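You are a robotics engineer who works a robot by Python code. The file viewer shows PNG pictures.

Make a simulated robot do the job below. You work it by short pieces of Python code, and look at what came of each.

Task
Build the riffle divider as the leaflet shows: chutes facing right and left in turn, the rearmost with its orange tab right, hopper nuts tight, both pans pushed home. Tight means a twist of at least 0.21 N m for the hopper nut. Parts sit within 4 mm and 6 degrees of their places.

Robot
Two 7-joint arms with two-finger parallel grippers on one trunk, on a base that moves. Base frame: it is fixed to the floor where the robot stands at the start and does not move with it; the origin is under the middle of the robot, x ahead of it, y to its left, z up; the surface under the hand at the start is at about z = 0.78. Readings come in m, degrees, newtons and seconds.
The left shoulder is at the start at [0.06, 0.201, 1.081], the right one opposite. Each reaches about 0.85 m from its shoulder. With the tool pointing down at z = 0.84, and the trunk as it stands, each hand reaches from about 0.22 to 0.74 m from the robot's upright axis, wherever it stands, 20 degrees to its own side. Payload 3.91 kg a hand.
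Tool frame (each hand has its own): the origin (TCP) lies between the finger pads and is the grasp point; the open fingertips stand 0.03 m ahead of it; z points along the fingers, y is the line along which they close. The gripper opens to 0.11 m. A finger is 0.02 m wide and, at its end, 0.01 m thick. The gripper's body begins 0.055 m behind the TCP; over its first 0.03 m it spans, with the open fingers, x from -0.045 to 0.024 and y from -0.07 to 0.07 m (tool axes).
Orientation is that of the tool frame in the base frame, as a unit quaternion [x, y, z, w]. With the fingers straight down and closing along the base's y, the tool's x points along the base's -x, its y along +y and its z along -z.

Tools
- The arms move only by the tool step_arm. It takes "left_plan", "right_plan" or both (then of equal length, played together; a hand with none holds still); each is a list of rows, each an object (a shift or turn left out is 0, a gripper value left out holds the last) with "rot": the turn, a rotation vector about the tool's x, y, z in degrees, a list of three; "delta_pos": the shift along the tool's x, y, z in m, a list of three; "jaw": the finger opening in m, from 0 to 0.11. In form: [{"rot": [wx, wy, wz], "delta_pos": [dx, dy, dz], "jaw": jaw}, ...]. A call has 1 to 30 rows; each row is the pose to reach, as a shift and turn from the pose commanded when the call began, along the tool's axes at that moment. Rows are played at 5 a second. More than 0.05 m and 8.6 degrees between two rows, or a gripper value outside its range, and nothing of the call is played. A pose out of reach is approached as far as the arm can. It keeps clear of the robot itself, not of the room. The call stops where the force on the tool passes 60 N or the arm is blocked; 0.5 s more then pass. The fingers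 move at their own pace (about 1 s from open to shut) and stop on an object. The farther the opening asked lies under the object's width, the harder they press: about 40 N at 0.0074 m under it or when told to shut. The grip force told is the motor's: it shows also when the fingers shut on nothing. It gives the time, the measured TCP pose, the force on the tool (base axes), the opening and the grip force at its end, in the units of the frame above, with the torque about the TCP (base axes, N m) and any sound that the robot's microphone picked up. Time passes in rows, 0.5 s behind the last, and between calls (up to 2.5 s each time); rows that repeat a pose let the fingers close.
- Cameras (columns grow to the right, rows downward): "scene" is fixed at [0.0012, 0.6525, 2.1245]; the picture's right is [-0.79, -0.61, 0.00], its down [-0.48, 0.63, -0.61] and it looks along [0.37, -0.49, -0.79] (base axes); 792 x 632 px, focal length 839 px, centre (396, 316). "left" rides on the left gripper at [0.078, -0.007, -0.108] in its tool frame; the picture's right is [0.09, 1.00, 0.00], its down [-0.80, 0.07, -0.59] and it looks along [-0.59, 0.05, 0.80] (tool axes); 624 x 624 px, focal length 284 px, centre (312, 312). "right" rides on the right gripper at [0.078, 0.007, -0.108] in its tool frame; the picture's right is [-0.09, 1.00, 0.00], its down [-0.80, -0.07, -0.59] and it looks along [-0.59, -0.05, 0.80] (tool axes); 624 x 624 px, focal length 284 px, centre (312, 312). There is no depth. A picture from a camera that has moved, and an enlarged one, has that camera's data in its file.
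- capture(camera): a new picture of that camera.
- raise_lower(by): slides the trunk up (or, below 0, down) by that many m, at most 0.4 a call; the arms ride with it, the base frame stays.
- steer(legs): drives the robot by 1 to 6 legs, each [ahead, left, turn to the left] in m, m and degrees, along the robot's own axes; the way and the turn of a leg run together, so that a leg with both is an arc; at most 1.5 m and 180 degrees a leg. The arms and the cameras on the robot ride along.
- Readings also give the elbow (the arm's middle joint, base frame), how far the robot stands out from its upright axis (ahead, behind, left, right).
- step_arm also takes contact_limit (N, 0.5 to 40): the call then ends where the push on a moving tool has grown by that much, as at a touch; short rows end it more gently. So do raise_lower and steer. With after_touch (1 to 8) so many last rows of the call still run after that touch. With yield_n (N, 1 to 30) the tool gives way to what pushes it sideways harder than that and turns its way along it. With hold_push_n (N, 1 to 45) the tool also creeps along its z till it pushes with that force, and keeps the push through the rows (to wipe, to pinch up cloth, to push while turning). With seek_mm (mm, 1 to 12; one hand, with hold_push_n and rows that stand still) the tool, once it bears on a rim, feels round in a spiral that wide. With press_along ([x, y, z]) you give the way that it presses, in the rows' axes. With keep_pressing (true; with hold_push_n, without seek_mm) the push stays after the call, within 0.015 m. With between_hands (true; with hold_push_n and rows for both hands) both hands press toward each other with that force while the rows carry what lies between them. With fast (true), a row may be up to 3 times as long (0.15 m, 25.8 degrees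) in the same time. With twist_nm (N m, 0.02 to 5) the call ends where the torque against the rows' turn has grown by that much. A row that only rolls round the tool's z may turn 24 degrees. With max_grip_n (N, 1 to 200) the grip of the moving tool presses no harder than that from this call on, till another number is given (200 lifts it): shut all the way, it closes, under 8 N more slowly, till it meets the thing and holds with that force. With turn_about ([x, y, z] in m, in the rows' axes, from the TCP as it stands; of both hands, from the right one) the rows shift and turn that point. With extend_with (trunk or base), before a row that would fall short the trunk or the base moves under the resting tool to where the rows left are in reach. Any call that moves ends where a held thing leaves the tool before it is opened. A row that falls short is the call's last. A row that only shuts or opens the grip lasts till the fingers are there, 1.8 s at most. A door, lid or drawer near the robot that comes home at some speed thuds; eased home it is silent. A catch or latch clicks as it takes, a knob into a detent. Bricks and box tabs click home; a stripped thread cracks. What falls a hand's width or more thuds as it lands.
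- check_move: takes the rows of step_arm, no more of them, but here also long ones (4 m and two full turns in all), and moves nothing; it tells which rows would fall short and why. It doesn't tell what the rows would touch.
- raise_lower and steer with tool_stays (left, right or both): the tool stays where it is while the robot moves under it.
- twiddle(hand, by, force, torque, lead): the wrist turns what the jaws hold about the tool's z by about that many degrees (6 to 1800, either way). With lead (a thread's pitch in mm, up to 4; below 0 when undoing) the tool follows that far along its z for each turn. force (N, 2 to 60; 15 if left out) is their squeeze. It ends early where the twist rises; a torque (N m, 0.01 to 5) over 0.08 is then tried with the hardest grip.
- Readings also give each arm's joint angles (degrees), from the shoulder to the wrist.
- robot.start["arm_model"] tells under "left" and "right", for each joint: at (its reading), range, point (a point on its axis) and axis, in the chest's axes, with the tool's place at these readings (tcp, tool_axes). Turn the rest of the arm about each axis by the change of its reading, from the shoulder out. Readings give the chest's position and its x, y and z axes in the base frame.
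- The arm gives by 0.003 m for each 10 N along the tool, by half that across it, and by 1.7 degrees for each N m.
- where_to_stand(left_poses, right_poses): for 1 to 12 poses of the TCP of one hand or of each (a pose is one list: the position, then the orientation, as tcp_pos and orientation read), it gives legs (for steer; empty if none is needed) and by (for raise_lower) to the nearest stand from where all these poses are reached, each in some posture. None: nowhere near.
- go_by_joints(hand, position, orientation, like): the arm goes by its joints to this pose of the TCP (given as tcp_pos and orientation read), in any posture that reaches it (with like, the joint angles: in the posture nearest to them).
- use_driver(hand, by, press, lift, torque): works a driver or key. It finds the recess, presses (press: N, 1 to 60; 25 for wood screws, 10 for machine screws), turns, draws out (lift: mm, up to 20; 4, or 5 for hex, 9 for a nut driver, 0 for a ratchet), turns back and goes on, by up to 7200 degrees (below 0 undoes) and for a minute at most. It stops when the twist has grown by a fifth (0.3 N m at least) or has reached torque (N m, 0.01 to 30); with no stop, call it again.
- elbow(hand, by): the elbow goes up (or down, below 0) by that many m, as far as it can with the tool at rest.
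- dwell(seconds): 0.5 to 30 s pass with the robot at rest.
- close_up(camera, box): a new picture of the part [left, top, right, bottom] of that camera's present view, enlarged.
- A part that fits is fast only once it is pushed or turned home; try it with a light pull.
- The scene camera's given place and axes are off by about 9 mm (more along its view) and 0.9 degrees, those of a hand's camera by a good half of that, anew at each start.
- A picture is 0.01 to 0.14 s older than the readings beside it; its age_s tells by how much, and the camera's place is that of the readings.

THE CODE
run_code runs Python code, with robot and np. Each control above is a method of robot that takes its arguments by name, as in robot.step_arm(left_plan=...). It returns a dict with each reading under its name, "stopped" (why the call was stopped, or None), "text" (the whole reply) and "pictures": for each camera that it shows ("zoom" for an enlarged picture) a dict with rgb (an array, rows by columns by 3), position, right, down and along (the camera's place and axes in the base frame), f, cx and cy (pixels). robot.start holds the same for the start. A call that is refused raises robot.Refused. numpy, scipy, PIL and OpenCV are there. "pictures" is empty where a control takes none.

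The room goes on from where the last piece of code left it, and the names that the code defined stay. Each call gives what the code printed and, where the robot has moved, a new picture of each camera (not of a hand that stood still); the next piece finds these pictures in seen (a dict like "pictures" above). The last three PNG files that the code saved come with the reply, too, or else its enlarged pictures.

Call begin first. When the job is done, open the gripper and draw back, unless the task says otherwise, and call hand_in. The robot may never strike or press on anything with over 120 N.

Request:
begin()

```text
The code runs in /workdir/runs/start0.
time: 0.0
left_tcp_pos: [0.3621, 0.1052, 1.1788]
left_orientation: [0.0, 1.0, 0.0, -0.001]
left_wrist_force: [0.4, 0.6, 0.3]
left_torque: [0.01, 0.01, -0.02]
left_width: 0.1102
left_grip_force: 0.0
left_joint angles: [-33.5, 9.6, -0.9, 95.5, -16.7, 86.2, 35.4]
left_elbow: [0.1045, 0.2854, 1.4014]
right_tcp_pos: [0.3459, -0.2808, 1.1032]
right_orientation: [-0.001, 1.0, 0.001, -0.001]
right_wrist_force: [-0.5, -0.1, -0.5]
right_torque: [0.02, -0.02, -0.02]
right_width: 0.11
right_grip_force: 0.0
right_joint angles: [13.4, -2.0, 13.9, 110.0, -20.5, 73.2, 6.6]
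right_elbow: [0.0498, -0.3146, 1.3983]
trunk travel left (down, up): [-0.525, 0.065]
robot x, y, heading: [0.0018, 0.0028, 0.1]
stands out: [0.414, 0.287, 0.359, 0.378]
chest position: [0.0006, 0.0002, 1.0806]
chest axes: [[1.0, 0.0, -0.0011], [0.0, 1.0, 0.0003], [0.0011, -0.0003, 1.0]]
at 0 s; pictures: scene, right, left
```

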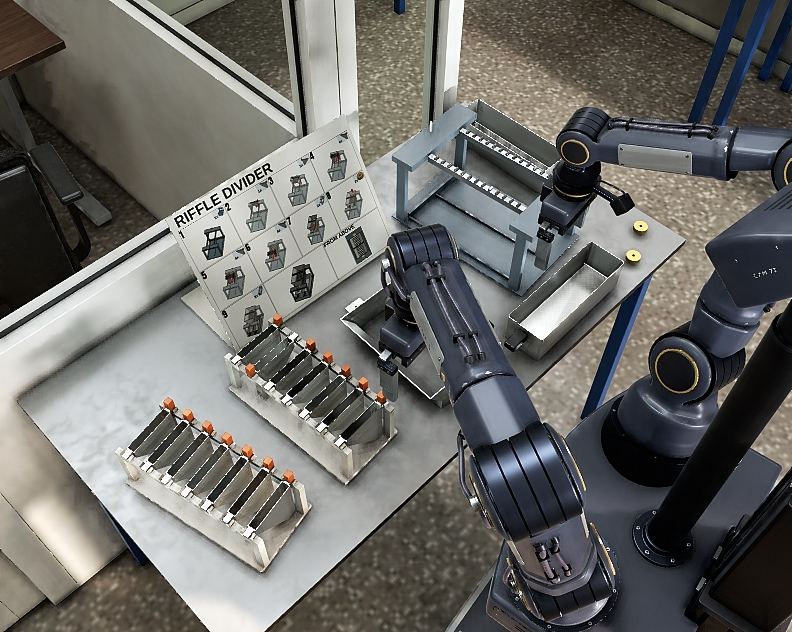

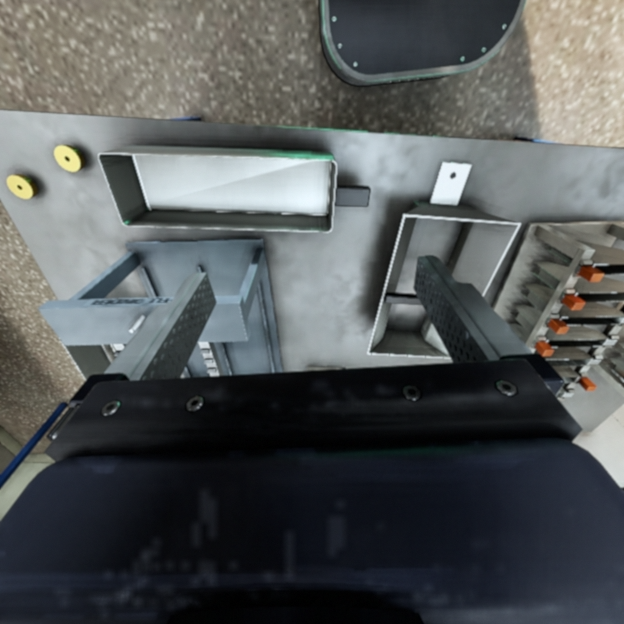

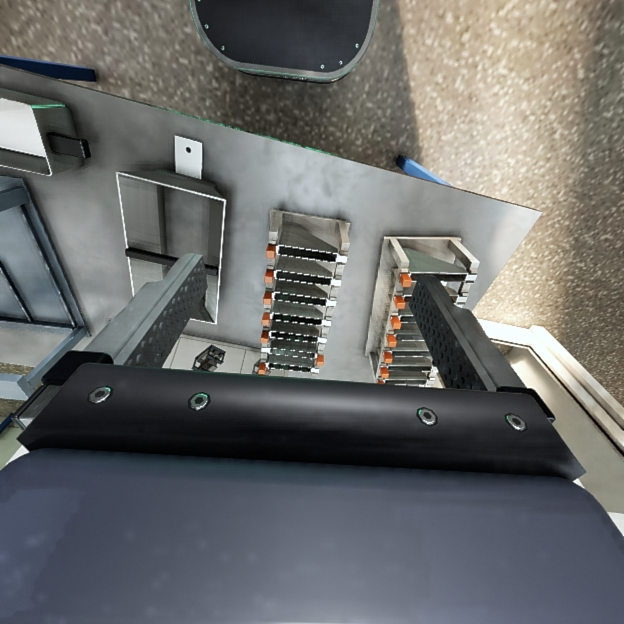

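```python
from PIL import Image
import json
def save(p,name):
    Image.fromarray(np.asarray(p['rgb']).astype(np.uint8)).save(name)
r=robot.close_up(camera='scene',box=[160,110,400,350])
save(r['pictures']['zoom'],'a.png')
r=robot.close_up(camera='scene',box=[380,80,680,380])
save(r['pictures']['zoom'],'b.png')
r=robot.close_up(camera='scene',box=[100,290,420,590])
save(r['pictures']['zoom'],'c.png')
print(r['text'])
print({k:v for k,v in r['pictures']['zoom'].items() if k!='rgb'})
print(robot.start.keys())
print(robot.start['arm_model'])
```

```text
2.11 times; it has an f, cx and cy of its own
{'position': array([1.2000e-03, 6.5250e-01, 2.1245e+00]), 'right': array([-0.7949, -0.6068,  0.    ]), 'down': array([-0.4801,  0.629 , -0.6114]), 'along': array([ 0.371 , -0.486 , -0.7913]), 'f': 1767.3, 'cx': 682.5, 'cy': 54.8, 'age_s': 0.134}
dict_keys(['stopped', 'text', 'time', 'left_tcp_pos', 'left_orientation', 'left_wrist_force', 'left_torque', 'left_width', 'left_grip_force', 'left_joint angles', 'left_elbow', 'right_tcp_pos', 'right_orientation', 'right_wrist_force', 'right_torque', 'right_width', 'right_grip_force', 'right_joint angles', 'right_elbow', 'trunk travel left (down, up)', 'robot x, y, heading', 'stands out', 'chest position', 'chest axes', 'pictures', 'arm_model'])
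{'left': {'at': [-33.48, 9.63, -0.86, 95.45, -16.68, 86.21, 35.39], 'range': [[-129.0, 129.0], [-84.0, 118.0], [-147.0, 147.0], [2.0, 152.0], [-164.0, 164.0], [-115.0, 115.0], [-172.0, 172.0]], 'point': [[0.059, 0.1465, -0.1509], [0.0588, 0.2018, 0.0002], [0.0729, 0.2273, 0.0973], [0.1056, 0.2868, 0.324], [0.1868, 0.2291, 0.3175], [0.3594, 0.1065, 0.3037], [0.3595, 0.1065, 0.2337]], 'axis': [[-0.001, 0.3432, 0.9393], [0.552, 0.7834, -0.2857], [-0.1385, -0.2517, -0.9579], [0.5396, 0.7918, -0.2861], [-0.8135, 0.5779, 0.065], [0.5791, 0.8152, 0.0003], [-0.0011, 0.0004, 1.0]], 'slides': [False, False, False, False, False, False, False], 'tcp': [0.3597, 0.1065, 0.0987], 'tool_axes': [[-1.0, 0.0, -0.0011], [0.0, 1.0, -0.0004], [0.0011, -0.0004, -1.0]]}, 'right': {'at': [13.38, -2.04, 13.85, 109.96, -20.46, 73.24, 6.63], 'range': [[-129.0, 129.0], [-84.0, 118.0], [-147.0, 147.0], [2.0, 152.0], [-164.0, 164.0], [-115.0, 115.0], [-172.0, 172.0]], 'point': [[0.059, -0.1459, -0.1508], [0.0588, -0.201, 0.0004], [0.0552, -0.235, 0.0958], [0.0468, -0.3142, 0.3186], [0.1418, -0.3031, 0.29], [0.3436, -0.2797, 0.229], [0.3437, -0.2797, 0.159]], 'axis': [[0.001, 0.3426, -0.9395], [0.231, 0.914, 0.3335], [-0.0356, -0.3346, 0.9417], [-0.0085, 0.9423, 0.3346], [0.9515, 0.1105, -0.2872], [-0.1154, 0.9933, -0.0002], [0.0011, -0.0001, -1.0]], 'slides': [False, False, False, False, False, False, False], 'tcp': [0.3439, -0.2797, 0.024], 'tool_axes': [[-1.0, -0.0001, -0.0011], [-0.0001, 1.0, -0.0001], [0.0011, -0.0001, -1.0]]}}
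at 0 s; pictures: a.png, b.png, c.png
```

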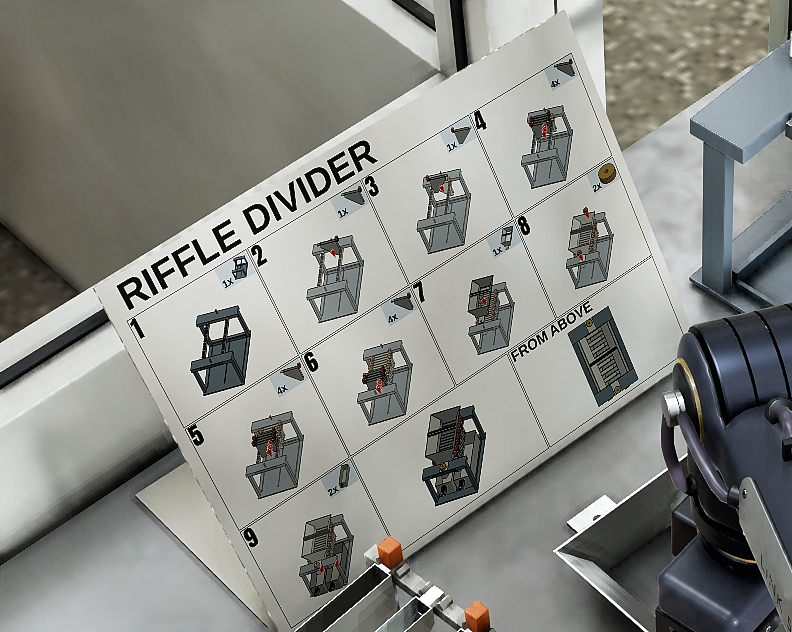

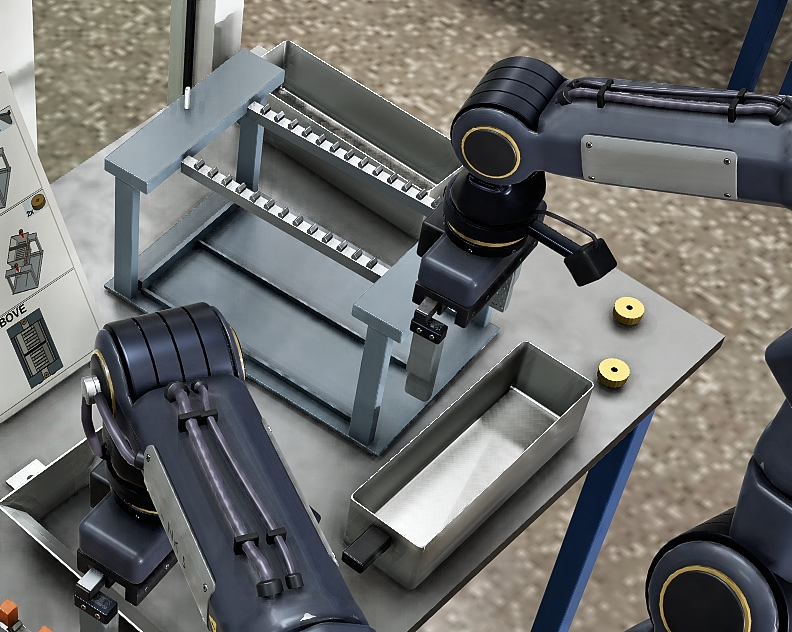

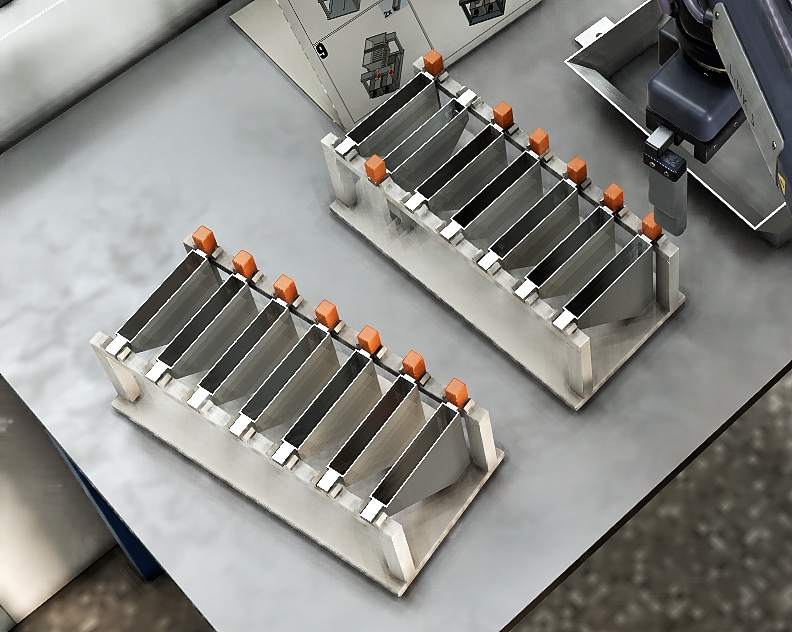

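```python
def zoom(cam,box,name):
    r=robot.close_up(camera=cam,box=box)
    p=r['pictures']['zoom']; save(p,name); return p
zoom('scene',[180,175,300,275],'a.png')
zoom('scene',[270,130,390,230],'b.png')
zoom('scene',[270,210,390,310],'c.png')
```

```text
at 0 s; pictures: a.png, b.png, c.png
```

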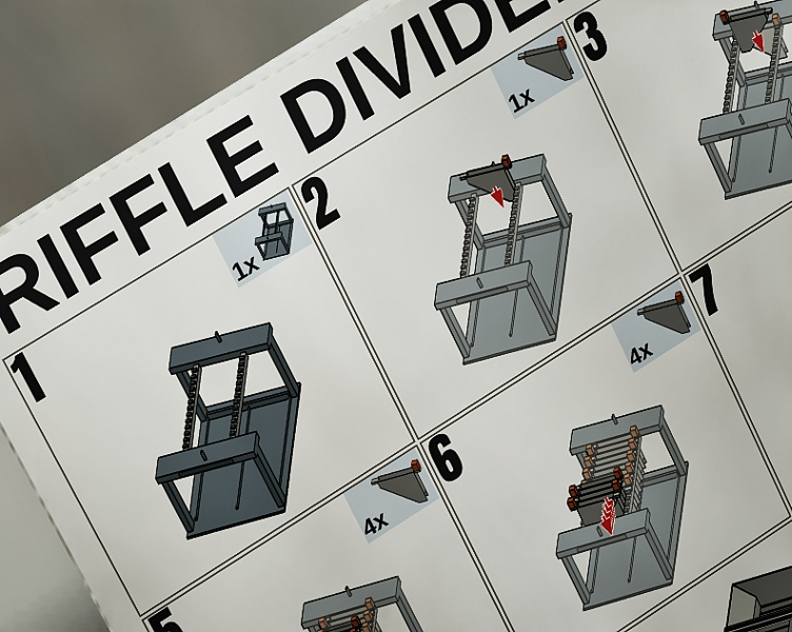

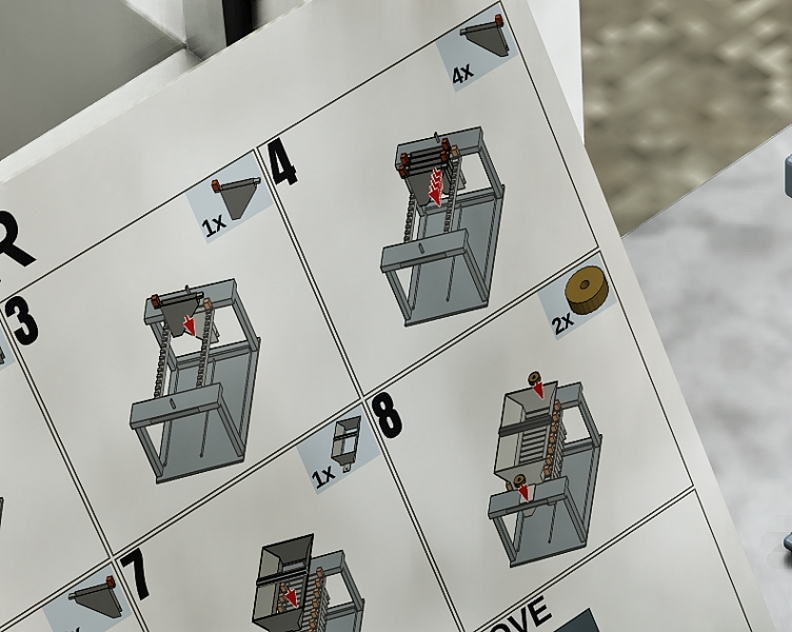

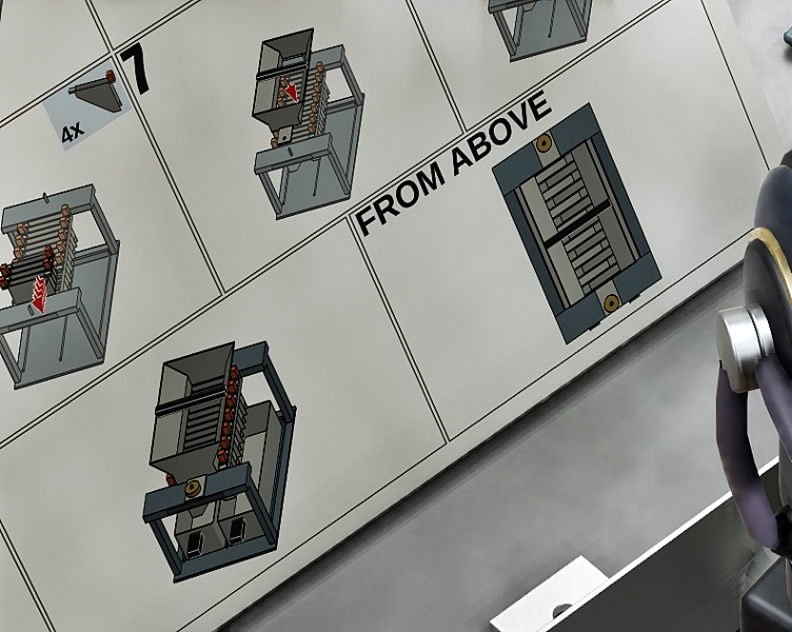

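```python
zoom('scene',[215,255,335,345],'a.png')
zoom('right',[30,230,300,400],'b.png')
zoom('left',[240,190,500,400],'c.png')
```

```text
at 0 s; pictures: a.png, b.png, c.png
```

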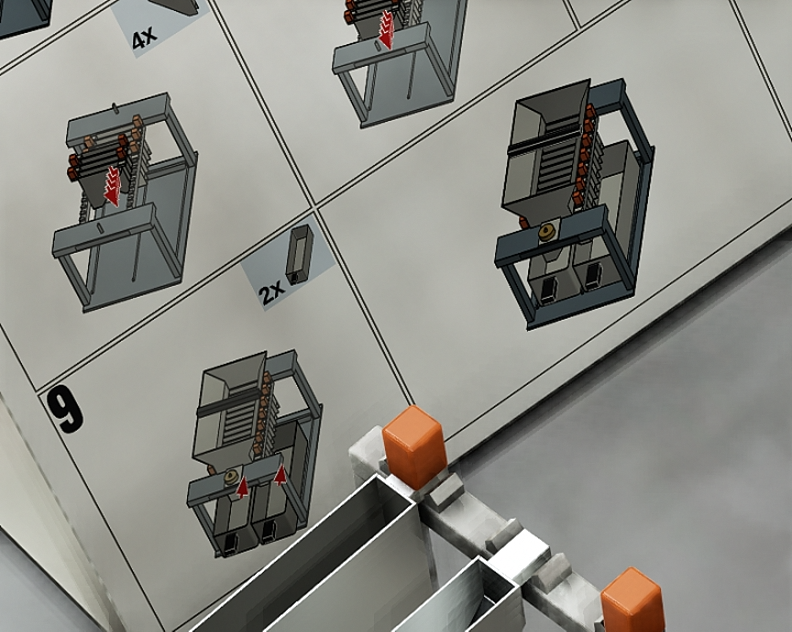

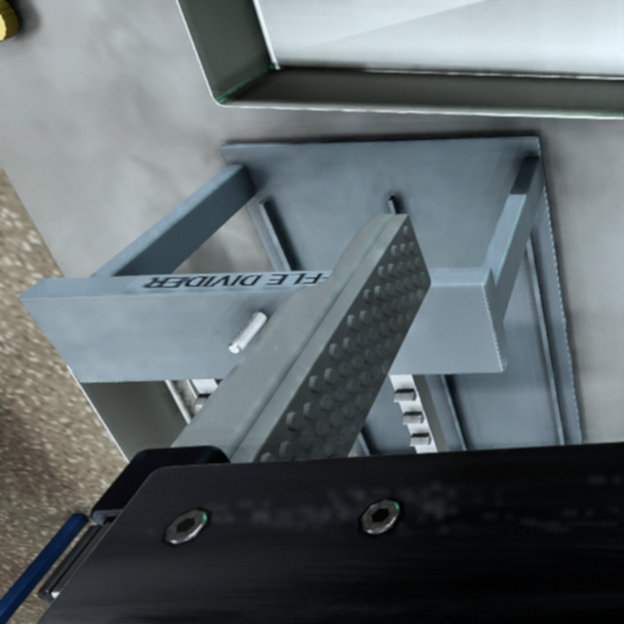

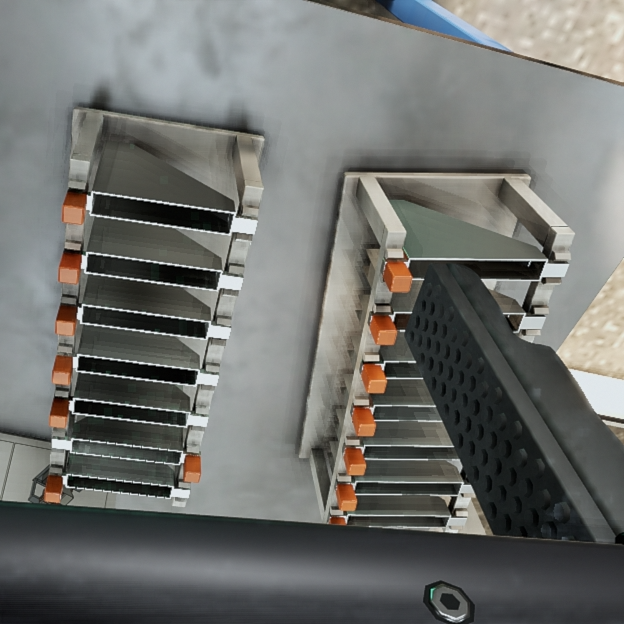

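```python
import time, cv2
from scipy.spatial.transform import Rotation as Rot, Slerp
from PIL import ImageDraw
np.set_printoptions(precision=4,suppress=True,linewidth=160)
S=dict(robot.start)
def upd(r):
    for k,v in r.items():
        if k not in('pictures',): S[k]=v
    return r
def pose(h): return np.array(S[h+'_tcp_pos'],float), Rot.from_quat(S[h+'_orientation'])
def ray(p,u,v):
    d=np.array(p['along'])+np.array(p['right'])*(u-p['cx'])/p['f']+np.array(p['down'])*(v-p['cy'])/p['f']
    return np.array(p['position'],float), d/np.linalg.norm(d)
def onz(p,u,v,z):
    o,d=ray(p,u,v); return o+d*(z-o[2])/d[2]
def proj(p,X):
    X=np.asarray(X,float)-np.array(p['position']); w=X@np.array(p['along'])
    return np.stack([p['cx']+p['f']*(X@np.array(p['right']))/w, p['cy']+p['f']*(X@np.array(p['down']))/w],-1)
def tri(obs):
    A=np.zeros((3,3));b=np.zeros(3);L=[]
    for p,u,v in obs:
        o,d=ray(p,u,v);M=np.eye(3)-np.outer(d,d);A+=M;b+=M@o;L.append((M,o))
    X=np.linalg.solve(A,b)
    return X,[round(float(np.linalg.norm(M@(X-o))),4) for M,o in L]
P0=robot.start['pictures']
sc,rc,lc=P0['scene'],P0['right'],P0['left']
print('nut1',tri([(sc,641,226),(rc,20,187)]))
print('nut2',tri([(sc,634,256),(rc,67,158)]))
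print('tab A0',tri([(sc,289,475),(lc,406,279)]))
print('tab B0',tri([(sc,381,395),(lc,270,253),(rc,588,272)]))
print('hopper hole',tri([(lc,188,150),(rc,453,175)]))
for n,(u,v) in dict(c1=(685,240),c2=(18,399),c3=(207,630)).items(): print(n,onz(sc,u,v,0.78))
print('stud rear',onz(sc,443,122,0.95))
print({k:v for k,v in lc.items() if k!='rgb'})
print({k:v for k,v in rc.items() if k!='rgb'})
```

```text
nut1 (array([ 0.3058, -0.5174,  0.9634]), [0.0006, 0.0006])
nut2 (array([ 0.2996, -0.533 ,  0.8707]), [0.006, 0.006])
tab A0 (array([0.505 , 0.2647, 0.8999]), [0.0103, 0.0103])
tab B0 (array([0.477 , 0.0544, 0.8986]), [0.0141, 0.0077, 0.0068])
hopper hole (array([ 0.3645, -0.0871,  0.7848]), [0.0033, 0.0033])
c1 [ 0.2582 -0.7214  0.78  ]
c2 [1.0772 0.4152 0.78  ]
c3 [0.4893 0.5024 0.78  ]
stud rear [ 0.7918 -0.5501  0.95  ]
{'position': array([0.2855, 0.0986, 1.2869]), 'right': array([-0.0872,  0.9962,  0.0009]), 'down': array([0.8016, 0.0696, 0.5937]), 'along': array([ 0.5914,  0.0525, -0.8047]), 'f': 284.2, 'cx': 312.0, 'cy': 312.0, 'age_s': 0.124}
{'position': array([ 0.2699, -0.2748,  1.2124]), 'right': array([0.0853, 0.9963, 0.0015]), 'down': array([ 0.8005, -0.0694,  0.5953]), 'along': array([ 0.5932, -0.0496, -0.8035]), 'f': 284.2, 'cx': 312.0, 'cy': 312.0, 'age_s': 0.128}
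at 0 s; pictures: none, as the robot has not moved
```

```python
for n,p,u,v in [('nut1 sc',sc,641,226),('nut2 sc',sc,634,256),('nutA rc',rc,20,187),('nutB rc',rc,67,158)]: print(n,onz(p,u,v,0.795))
for n,p,u,v in [('fr base FL sc',sc,523,296),('fr base FR sc',sc,579,235),('fr base RL sc',sc,392,217),('FL rc',rc,264,238),('FR rc',rc,127,242),('hole rc',rc,453,175),('hole lc',lc,188,150)]: print(n,onz(p,u,v,0.785))
print('beam FL',tri([(sc,511,226),(rc,240,297)]))
def rows_to(h,pos,R,jaw=None,step=0.04,astep=8.0,n=None,base=None):
    p0,R0=base if base is not None else pose(h)
    dp=R0.inv().apply(np.asarray(pos,float)-p0); rv=(R0.inv()*R).as_rotvec(degrees=True)
    if n is None: n=int(max(1,np.ceil(np.linalg.norm(dp)/step),np.ceil(np.linalg.norm(rv)/astep)))
    rows=[]
    for i in range(1,n+1):
        r={'delta_pos':[float(x) for x in dp*i/n],'rot':[float(x) for x in rv*i/n]}
        if jaw is not None: r['jaw']=float(jaw)
        rows.append(r)
    return rows
def Rdown(yaw=0,pitch=0,roll=0):
    # yaw about base z; pitch>0 leans the fingers forward (before yaw)
    return Rot.from_euler('z',yaw,degrees=True)*Rot.from_euler('y',-pitch,degrees=True)*Rot.from_euler('x',roll,degrees=True)*Rot.from_quat([0,1,0,0])
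def chk(h,pos,R):
    rows=rows_to(h,pos,R,step=0.05,astep=10)
    if len(rows)>30: rows=rows_to(h,pos,R,n=30)
    return robot.check_move(**{h+'_plan':rows})['text']
print(chk('right',[0.5,-0.42,1.15],Rdown(0,0)))
print(chk('right',[0.62,-0.45,1.1],Rdown(0,-20)))
print(chk('left',[0.62,0.2,1.05],Rdown(0,-20)))
```

```text
nut1 sc [ 0.3499 -0.6861  0.795 ]
nut2 sc [ 0.321 -0.598  0.795]
nutA rc [ 0.3299 -0.6828  0.795 ]
nutB rc [ 0.3017 -0.5972  0.795 ]
fr base FL sc [ 0.4532 -0.3699  0.785 ]
fr base FR sc [ 0.4475 -0.5897  0.785 ]
fr base RL sc [ 0.8048 -0.3856  0.785 ]
FL rc [ 0.435  -0.3639  0.785 ]
FR rc [ 0.4229 -0.5808  0.785 ]
hole rc [ 0.3678 -0.0873  0.785 ]
hole lc [ 0.3612 -0.0865  0.785 ]
beam FL (array([ 0.5031, -0.4024,  0.8956]), [0.0288, 0.0288])
every row is in reach
right hand would fall short: row 6, 7 (row 6: joint 6 at its end (1 is at the shoulder); short by 0.016 m and 1.0 degrees; no clear posture reaches the last pose from here; it does with the base 0.2 m ahead and 0.0 to the left; with extend_with the robot looks for a place from which the rows are in reach)
left hand would fall short: row 7 (row 7: joint 6 at its end (1 is at the shoulder); short by 0.006 m and 1.0 degrees; the last pose is in reach with the trunk moved by 0.05 m; with extend_with the robot looks for a place from which the rows are in reach)
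at 0 s; pictures: scene
```

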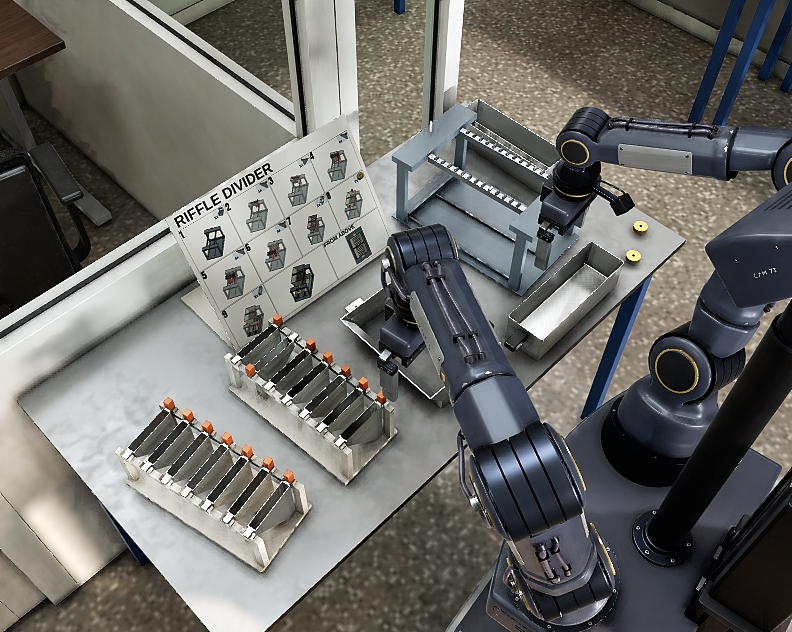

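```python
LOG=[]
def brief(h):
    print(h,'p',np.array(S[h+'_tcp_pos']),'F',S[h+'_wrist_force'],'T',S[h+'_torque'],'w',S[h+'_width'],'g',S[h+'_grip_force'],'stop',S.get('stopped'))
def step(h,rows,**kw):
    r=upd(robot.step_arm(**{h+'_plan':rows},**kw))
    return r
def go(h,pos,R=None,jaw=None,step_=0.04,astep=8.0,fix=True,quiet=False,**kw):
    pos=np.asarray(pos,float)
    if R is None: R=pose(h)[1]
    for it in range(6):
        rows=rows_to(h,pos,R,jaw,step_,astep)
        more=len(rows)>30
        r=step(h,rows[:30],**kw)
        if r['stopped'] or not more: break
    if r['stopped'] or 'short' in r['text']: print('!!',r['text'][:600])
    p,Rm=pose(h)
    if not quiet: print(h,'at',p,'err mm',np.round((p-pos)*1000,1),'deg',np.round((Rm*R.inv()).as_rotvec(degrees=True),2),'F',S[h+'_wrist_force'],'w',S[h+'_width'])
    return r
SHOTS=[]
def shot(h,name=None):
    r=robot.capture(camera=h); p=dict(r['pictures'][h])
    if h!='scene':
        p['tcp']=np.array(S[h+'_tcp_pos'],float); p['q']=np.array(S[h+'_orientation'],float)
    p['cam']=h; p['id']=len(SHOTS); SHOTS.append(p)
    if name: save(p,name)
    return p
r=go('right',[0.42,-0.42,1.14],Rdown(0,0))
print(r['text'])
r2=robot.capture(camera='right'); print(r2['text'], r2.keys())
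a=shot('right')
go('right',[0.55,-0.47,1.14],Rdown(0,-10)); a=shot('right','a.png')
```

```text
right at [ 0.4177 -0.4198  1.1437] err mm [-2.3  0.2  3.7] deg [0.11 0.11 0.11] F [-0.6, 0.3, -0.5] w 0.11
time: 2.1
left_tcp_pos: [0.3622, 0.1049, 1.1789]
left_orientation: [0.0, 1.0, 0.0, -0.001]
left_wrist_force: [0.7, 0.7, -0.4]
left_torque: [0.02, -0.03, 0.0]
left_width: 0.1102
left_grip_force: 0.0
left_joint angles: [-33.5, 9.6, -0.9, 95.4, -16.7, 86.3, 35.4]
left_elbow: [0.1045, 0.2854, 1.4014]
right_tcp_pos: [0.4177, -0.4198, 1.1437]
right_orientation: [-0.001, 1.0, 0.001, -0.001]
right_wrist_force: [-0.6, 0.3, -0.5]
right_torque: [-0.02, -0.01, -0.01]
right_width: 0.11
right_grip_force: 0.1
right_joint angles: [21.9, 10.6, 5.3, 80.5, -20.3, 83.4, -15.4]
right_elbow: [0.1181, -0.3372, 1.3872]
right joints allow a turn about the tool's z of: [190.0, -160.0]
trunk travel left (down, up): [-0.525, 0.065]
robot x, y, heading: [0.0018, 0.0028, 0.1]
stands out: [0.464, 0.287, 0.359, 0.49]
chest position: [0.0008, -0.0, 1.0806]
chest axes: [[1.0, 0.0, -0.0013], [0.0, 1.0, 0.0006], [0.0013, -0.0006, 1.0]]
taken dict_keys(['stopped', 'text', 'taken', 'pictures'])
right at [ 0.5515 -0.4698  1.1403] err mm [1.5 0.2 0.3] deg [-0.01 -0.13 -0.11] F [0.6, 0.6, 0.1] w 0.11
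at 3 s; pictures: scene, right, a.png
```

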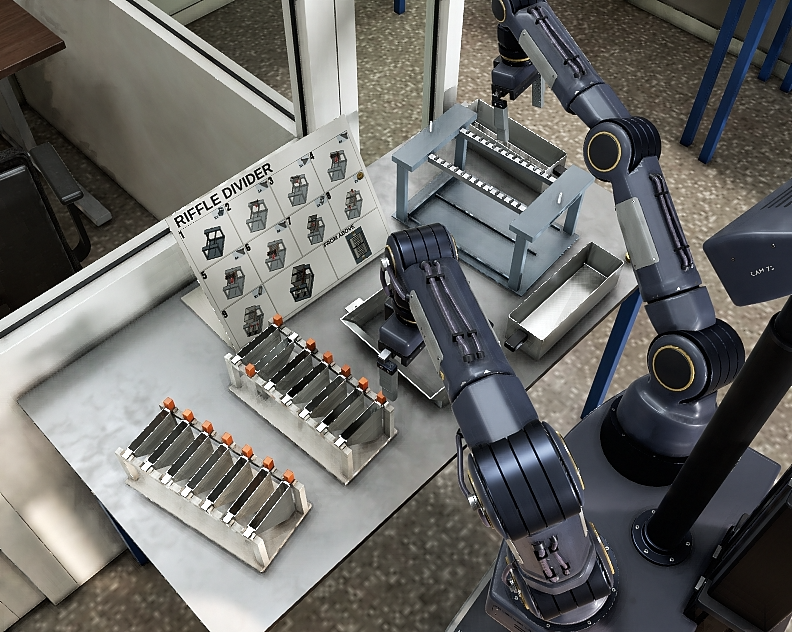

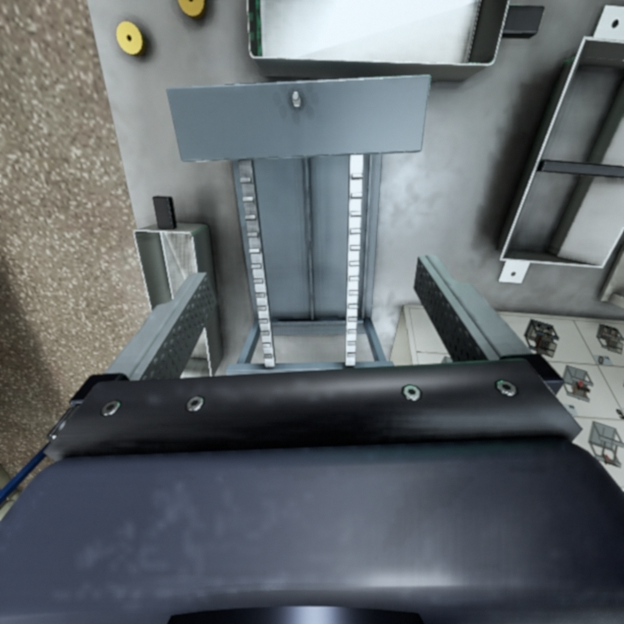

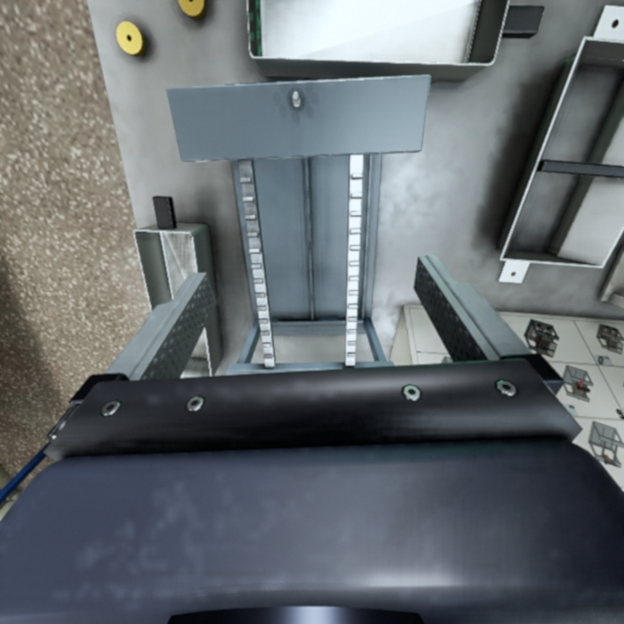

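```python
def settle(h,n=2):
    return step(h,[{'delta_pos':[0,0,0]}]*n)
def go(h,pos,R=None,jaw=None,step_=0.04,astep=8.0,quiet=False,hold=2,**kw):
    pos=np.asarray(pos,float)
    if R is None: R=pose(h)[1]
    for it in range(6):
        rows=rows_to(h,pos,R,jaw,step_,astep)
        more=len(rows)>30-hold
        rows=rows[:30-hold]; rows=rows+[rows[-1]]*hold
        r=step(h,rows,**kw)
        if r['stopped'] or not more: break
    if r['stopped'] or 'short' in r['text']: print('!!',r['stopped'],'|',r['text'][:400])
    p,Rm=pose(h)
    if not quiet: print(h,'at',p,'err mm',np.round((p-pos)*1000,1),'deg',np.round((Rm*R.inv()).as_rotvec(degrees=True),2),'F',S[h+'_wrist_force'],'w',S[h+'_width'])
    return r
def mosaic(h,box=(0,0,624,416),t=208):
    x0,y0,x1,y1=box; tiles=[]
    for y in range(y0,y1,t):
        for x in range(x0,x1,t):
            tiles.append(robot.close_up(camera=h,box=[x,y,x+t,y+t])['pictures']['zoom'])
    nx=len(range(x0,x1,t)); ny=len(tiles)//nx
    rgb=np.vstack([np.hstack([np.asarray(tiles[j*nx+i]['rgb']) for i in range(nx)]) for j in range(ny)])
    p=dict(tiles[0]); p['rgb']=rgb; p['tiles']=[(q['f'],q['cx'],q['cy']) for q in tiles]
    if h!='scene':
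        p['tcp']=np.array(S[h+'_tcp_pos'],float); p['q']=np.array(S[h+'_orientation'],float)
    p['cam']=h; p['id']=len(SHOTS); SHOTS.append(p)
    return p
settle('right'); print(pose('right')[0])
t=time.time(); m=mosaic('right'); print(time.time()-t, m['tiles'], m['rgb'].shape, m['position'])
save(m,'a.png')
CALR=[m]
```

```text
[ 0.5515 -0.4697  1.1403]
4.638718605041504 [(852.5, 936.0, 936.0), (852.5, 312.0, 936.0), (852.5, -312.0, 936.0), (852.5, 936.0, 312.0), (852.5, 312.0, 312.0), (852.5, -312.0, 312.0)] (1248, 1872, 3) [ 0.4932 -0.4624  1.2596]
at 4 s; pictures: scene, a.png
```

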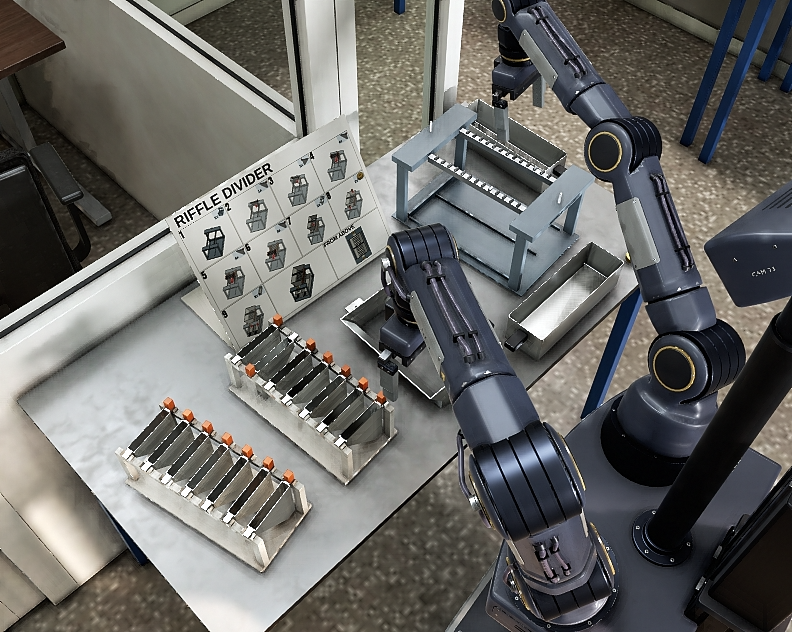

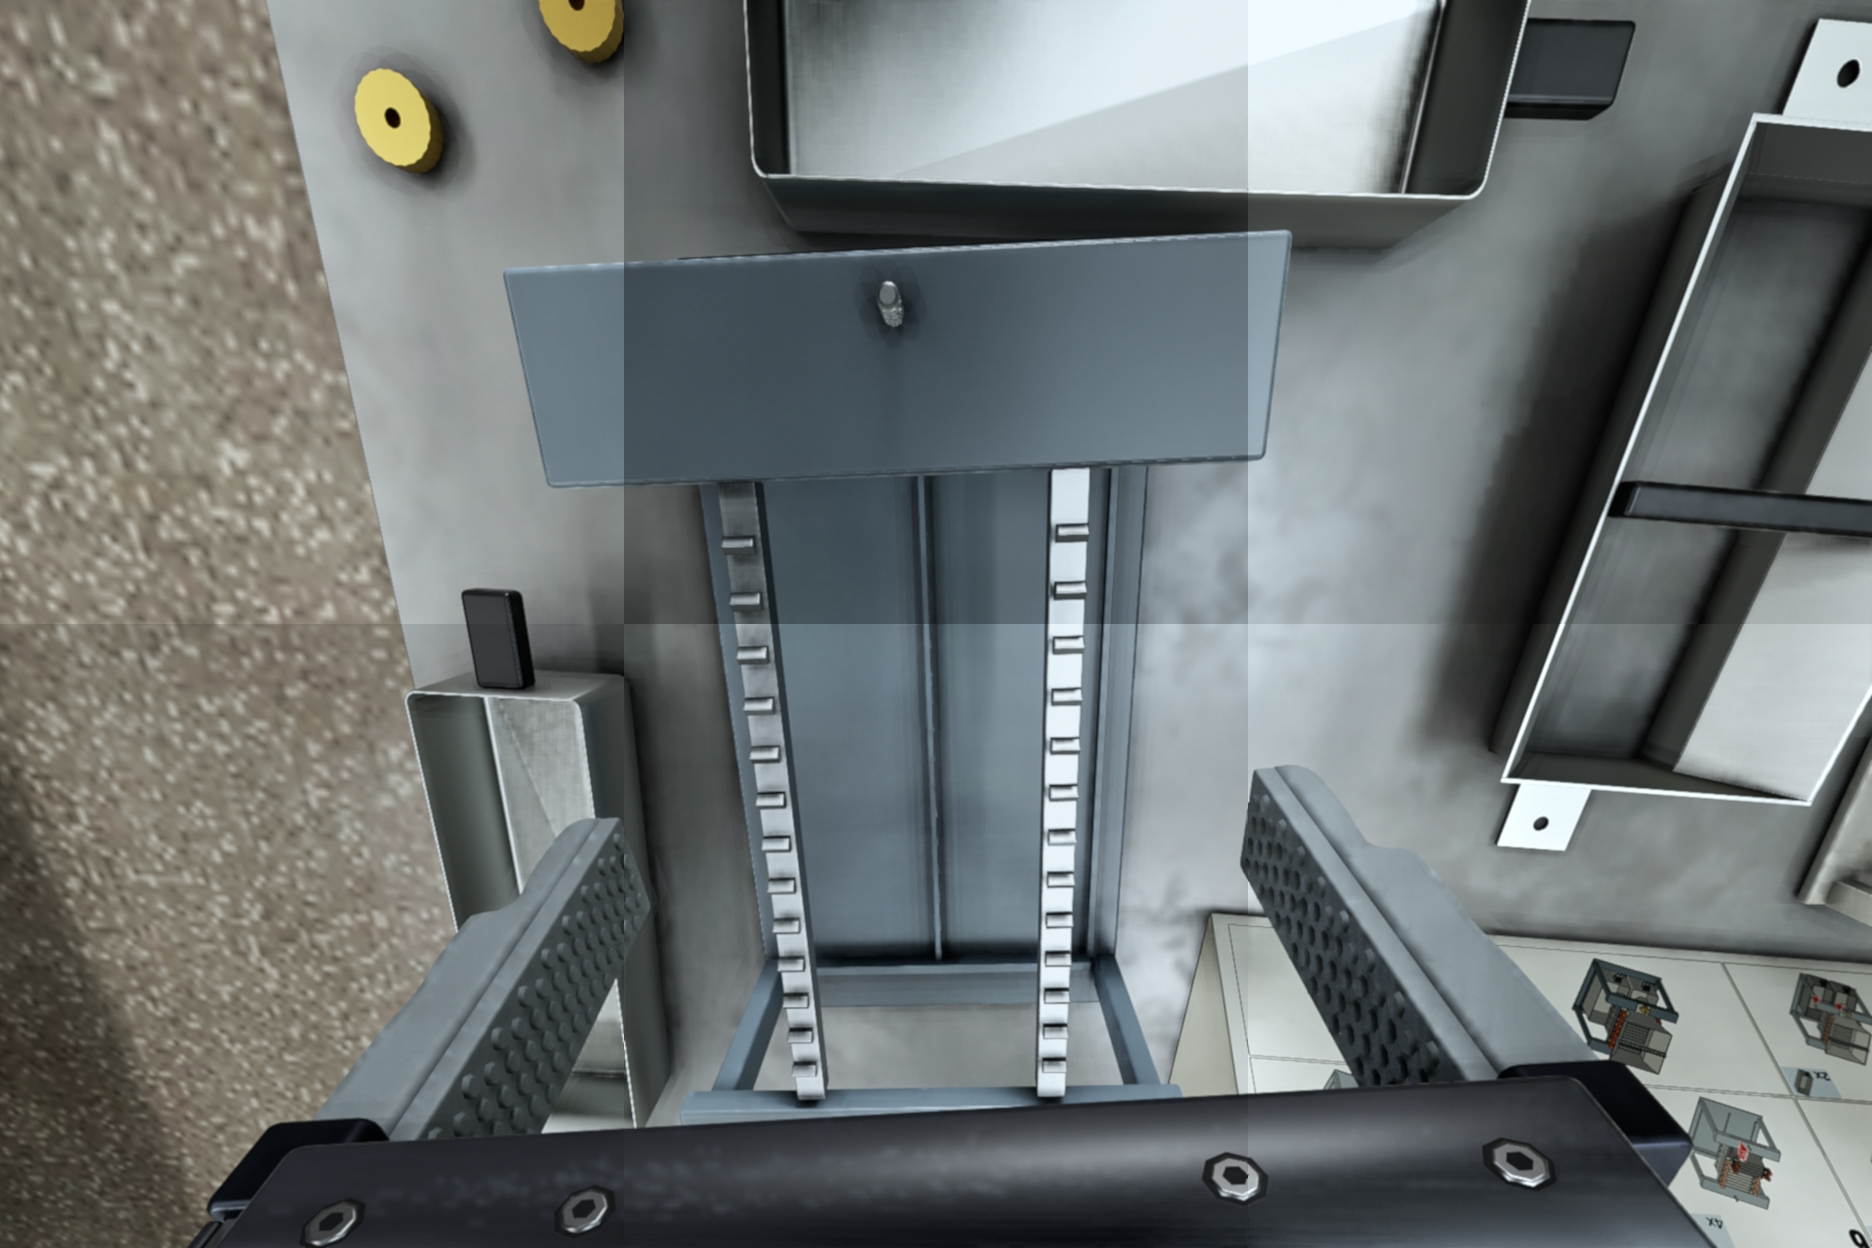

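```python
for pos,R in [([0.45,-0.47,1.12],Rdown(-45,0)),([0.45,-0.55,1.12],Rdown(-90,-5)),([0.40,-0.5,1.15],Rdown(0,10)),([0.48,-0.42,1.12],Rdown(45,-5)),([0.48,-0.42,1.14],Rdown(90,-5)),([0.36,-0.35,1.10],Rdown(20,-10,10)),([0.42,-0.55,1.10],Rdown(-20,-15,-10))]:
    c=chk('right',pos,R); print(c[:150])
    if 'every row' in c:
        go('right',pos,R); CALR.append(mosaic('right'))
def sheet(L,name,w=624,nc=3):
    ims=[Image.fromarray(np.asarray(p['rgb']).astype(np.uint8)) for p in L]
    ims=[i.resize((w,int(i.height*w/i.width))) for i in ims]
    H=max(i.height for i in ims); out=Image.new('RGB',(w*nc,H*((len(ims)+nc-1)//nc)))
    for k,i in enumerate(ims): out.paste(i,((k%nc)*w,(k//nc)*H))
    out.save(name)
sheet(CALR,'a.png')
```

```text
every row is in reach
right at [ 0.4506 -0.4705  1.1167] err mm [ 0.6 -0.5 -3.3] deg [-0.11  0.04 -0.28] F [-0.2, -0.1, -0.3] w 0.11
every row is in reach
right at [ 0.4497 -0.5497  1.1204] err mm [-0.3  0.3  0.4] deg [ 0.19 -0.17  0.07] F [0.7, 0.1, 0.3] w 0.11
every row is in reach
right at [ 0.4013 -0.4989  1.1505] err mm [1.3 1.1 0.5] deg [-0.34  0.36 -0.03] F [0.3, -0.6, 0.7] w 0.11
every row is in reach
right at [ 0.4795 -0.4192  1.1212] err mm [-0.5  0.8  1.2] deg [ 0.14 -0.1   0.22] F [0.5, 0.0, -0.7] w 0.11
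every row is in reach
right at [ 0.4791 -0.4212  1.14  ] err mm [-0.9 -1.2  0. ] deg [-0.02 -0.   -0.08] F [0.4, 0.2, 0.6] w 0.11
every row is in reach
right at [ 0.3607 -0.3476  1.0994] err mm [ 0.7  2.4 -0.6] deg [-0.25 -0.12  0.15] F [-0.1, -0.5, 0.8] w 0.11
every row is in reach
right at [ 0.4171 -0.5547  1.1   ] err mm [-2.9 -4.7  0. ] deg [ 0.24 -0.18 -0.22] F [0.2, -0.5, -0.2] w 0.11
at 18 s; pictures: scene, right, a.png
```

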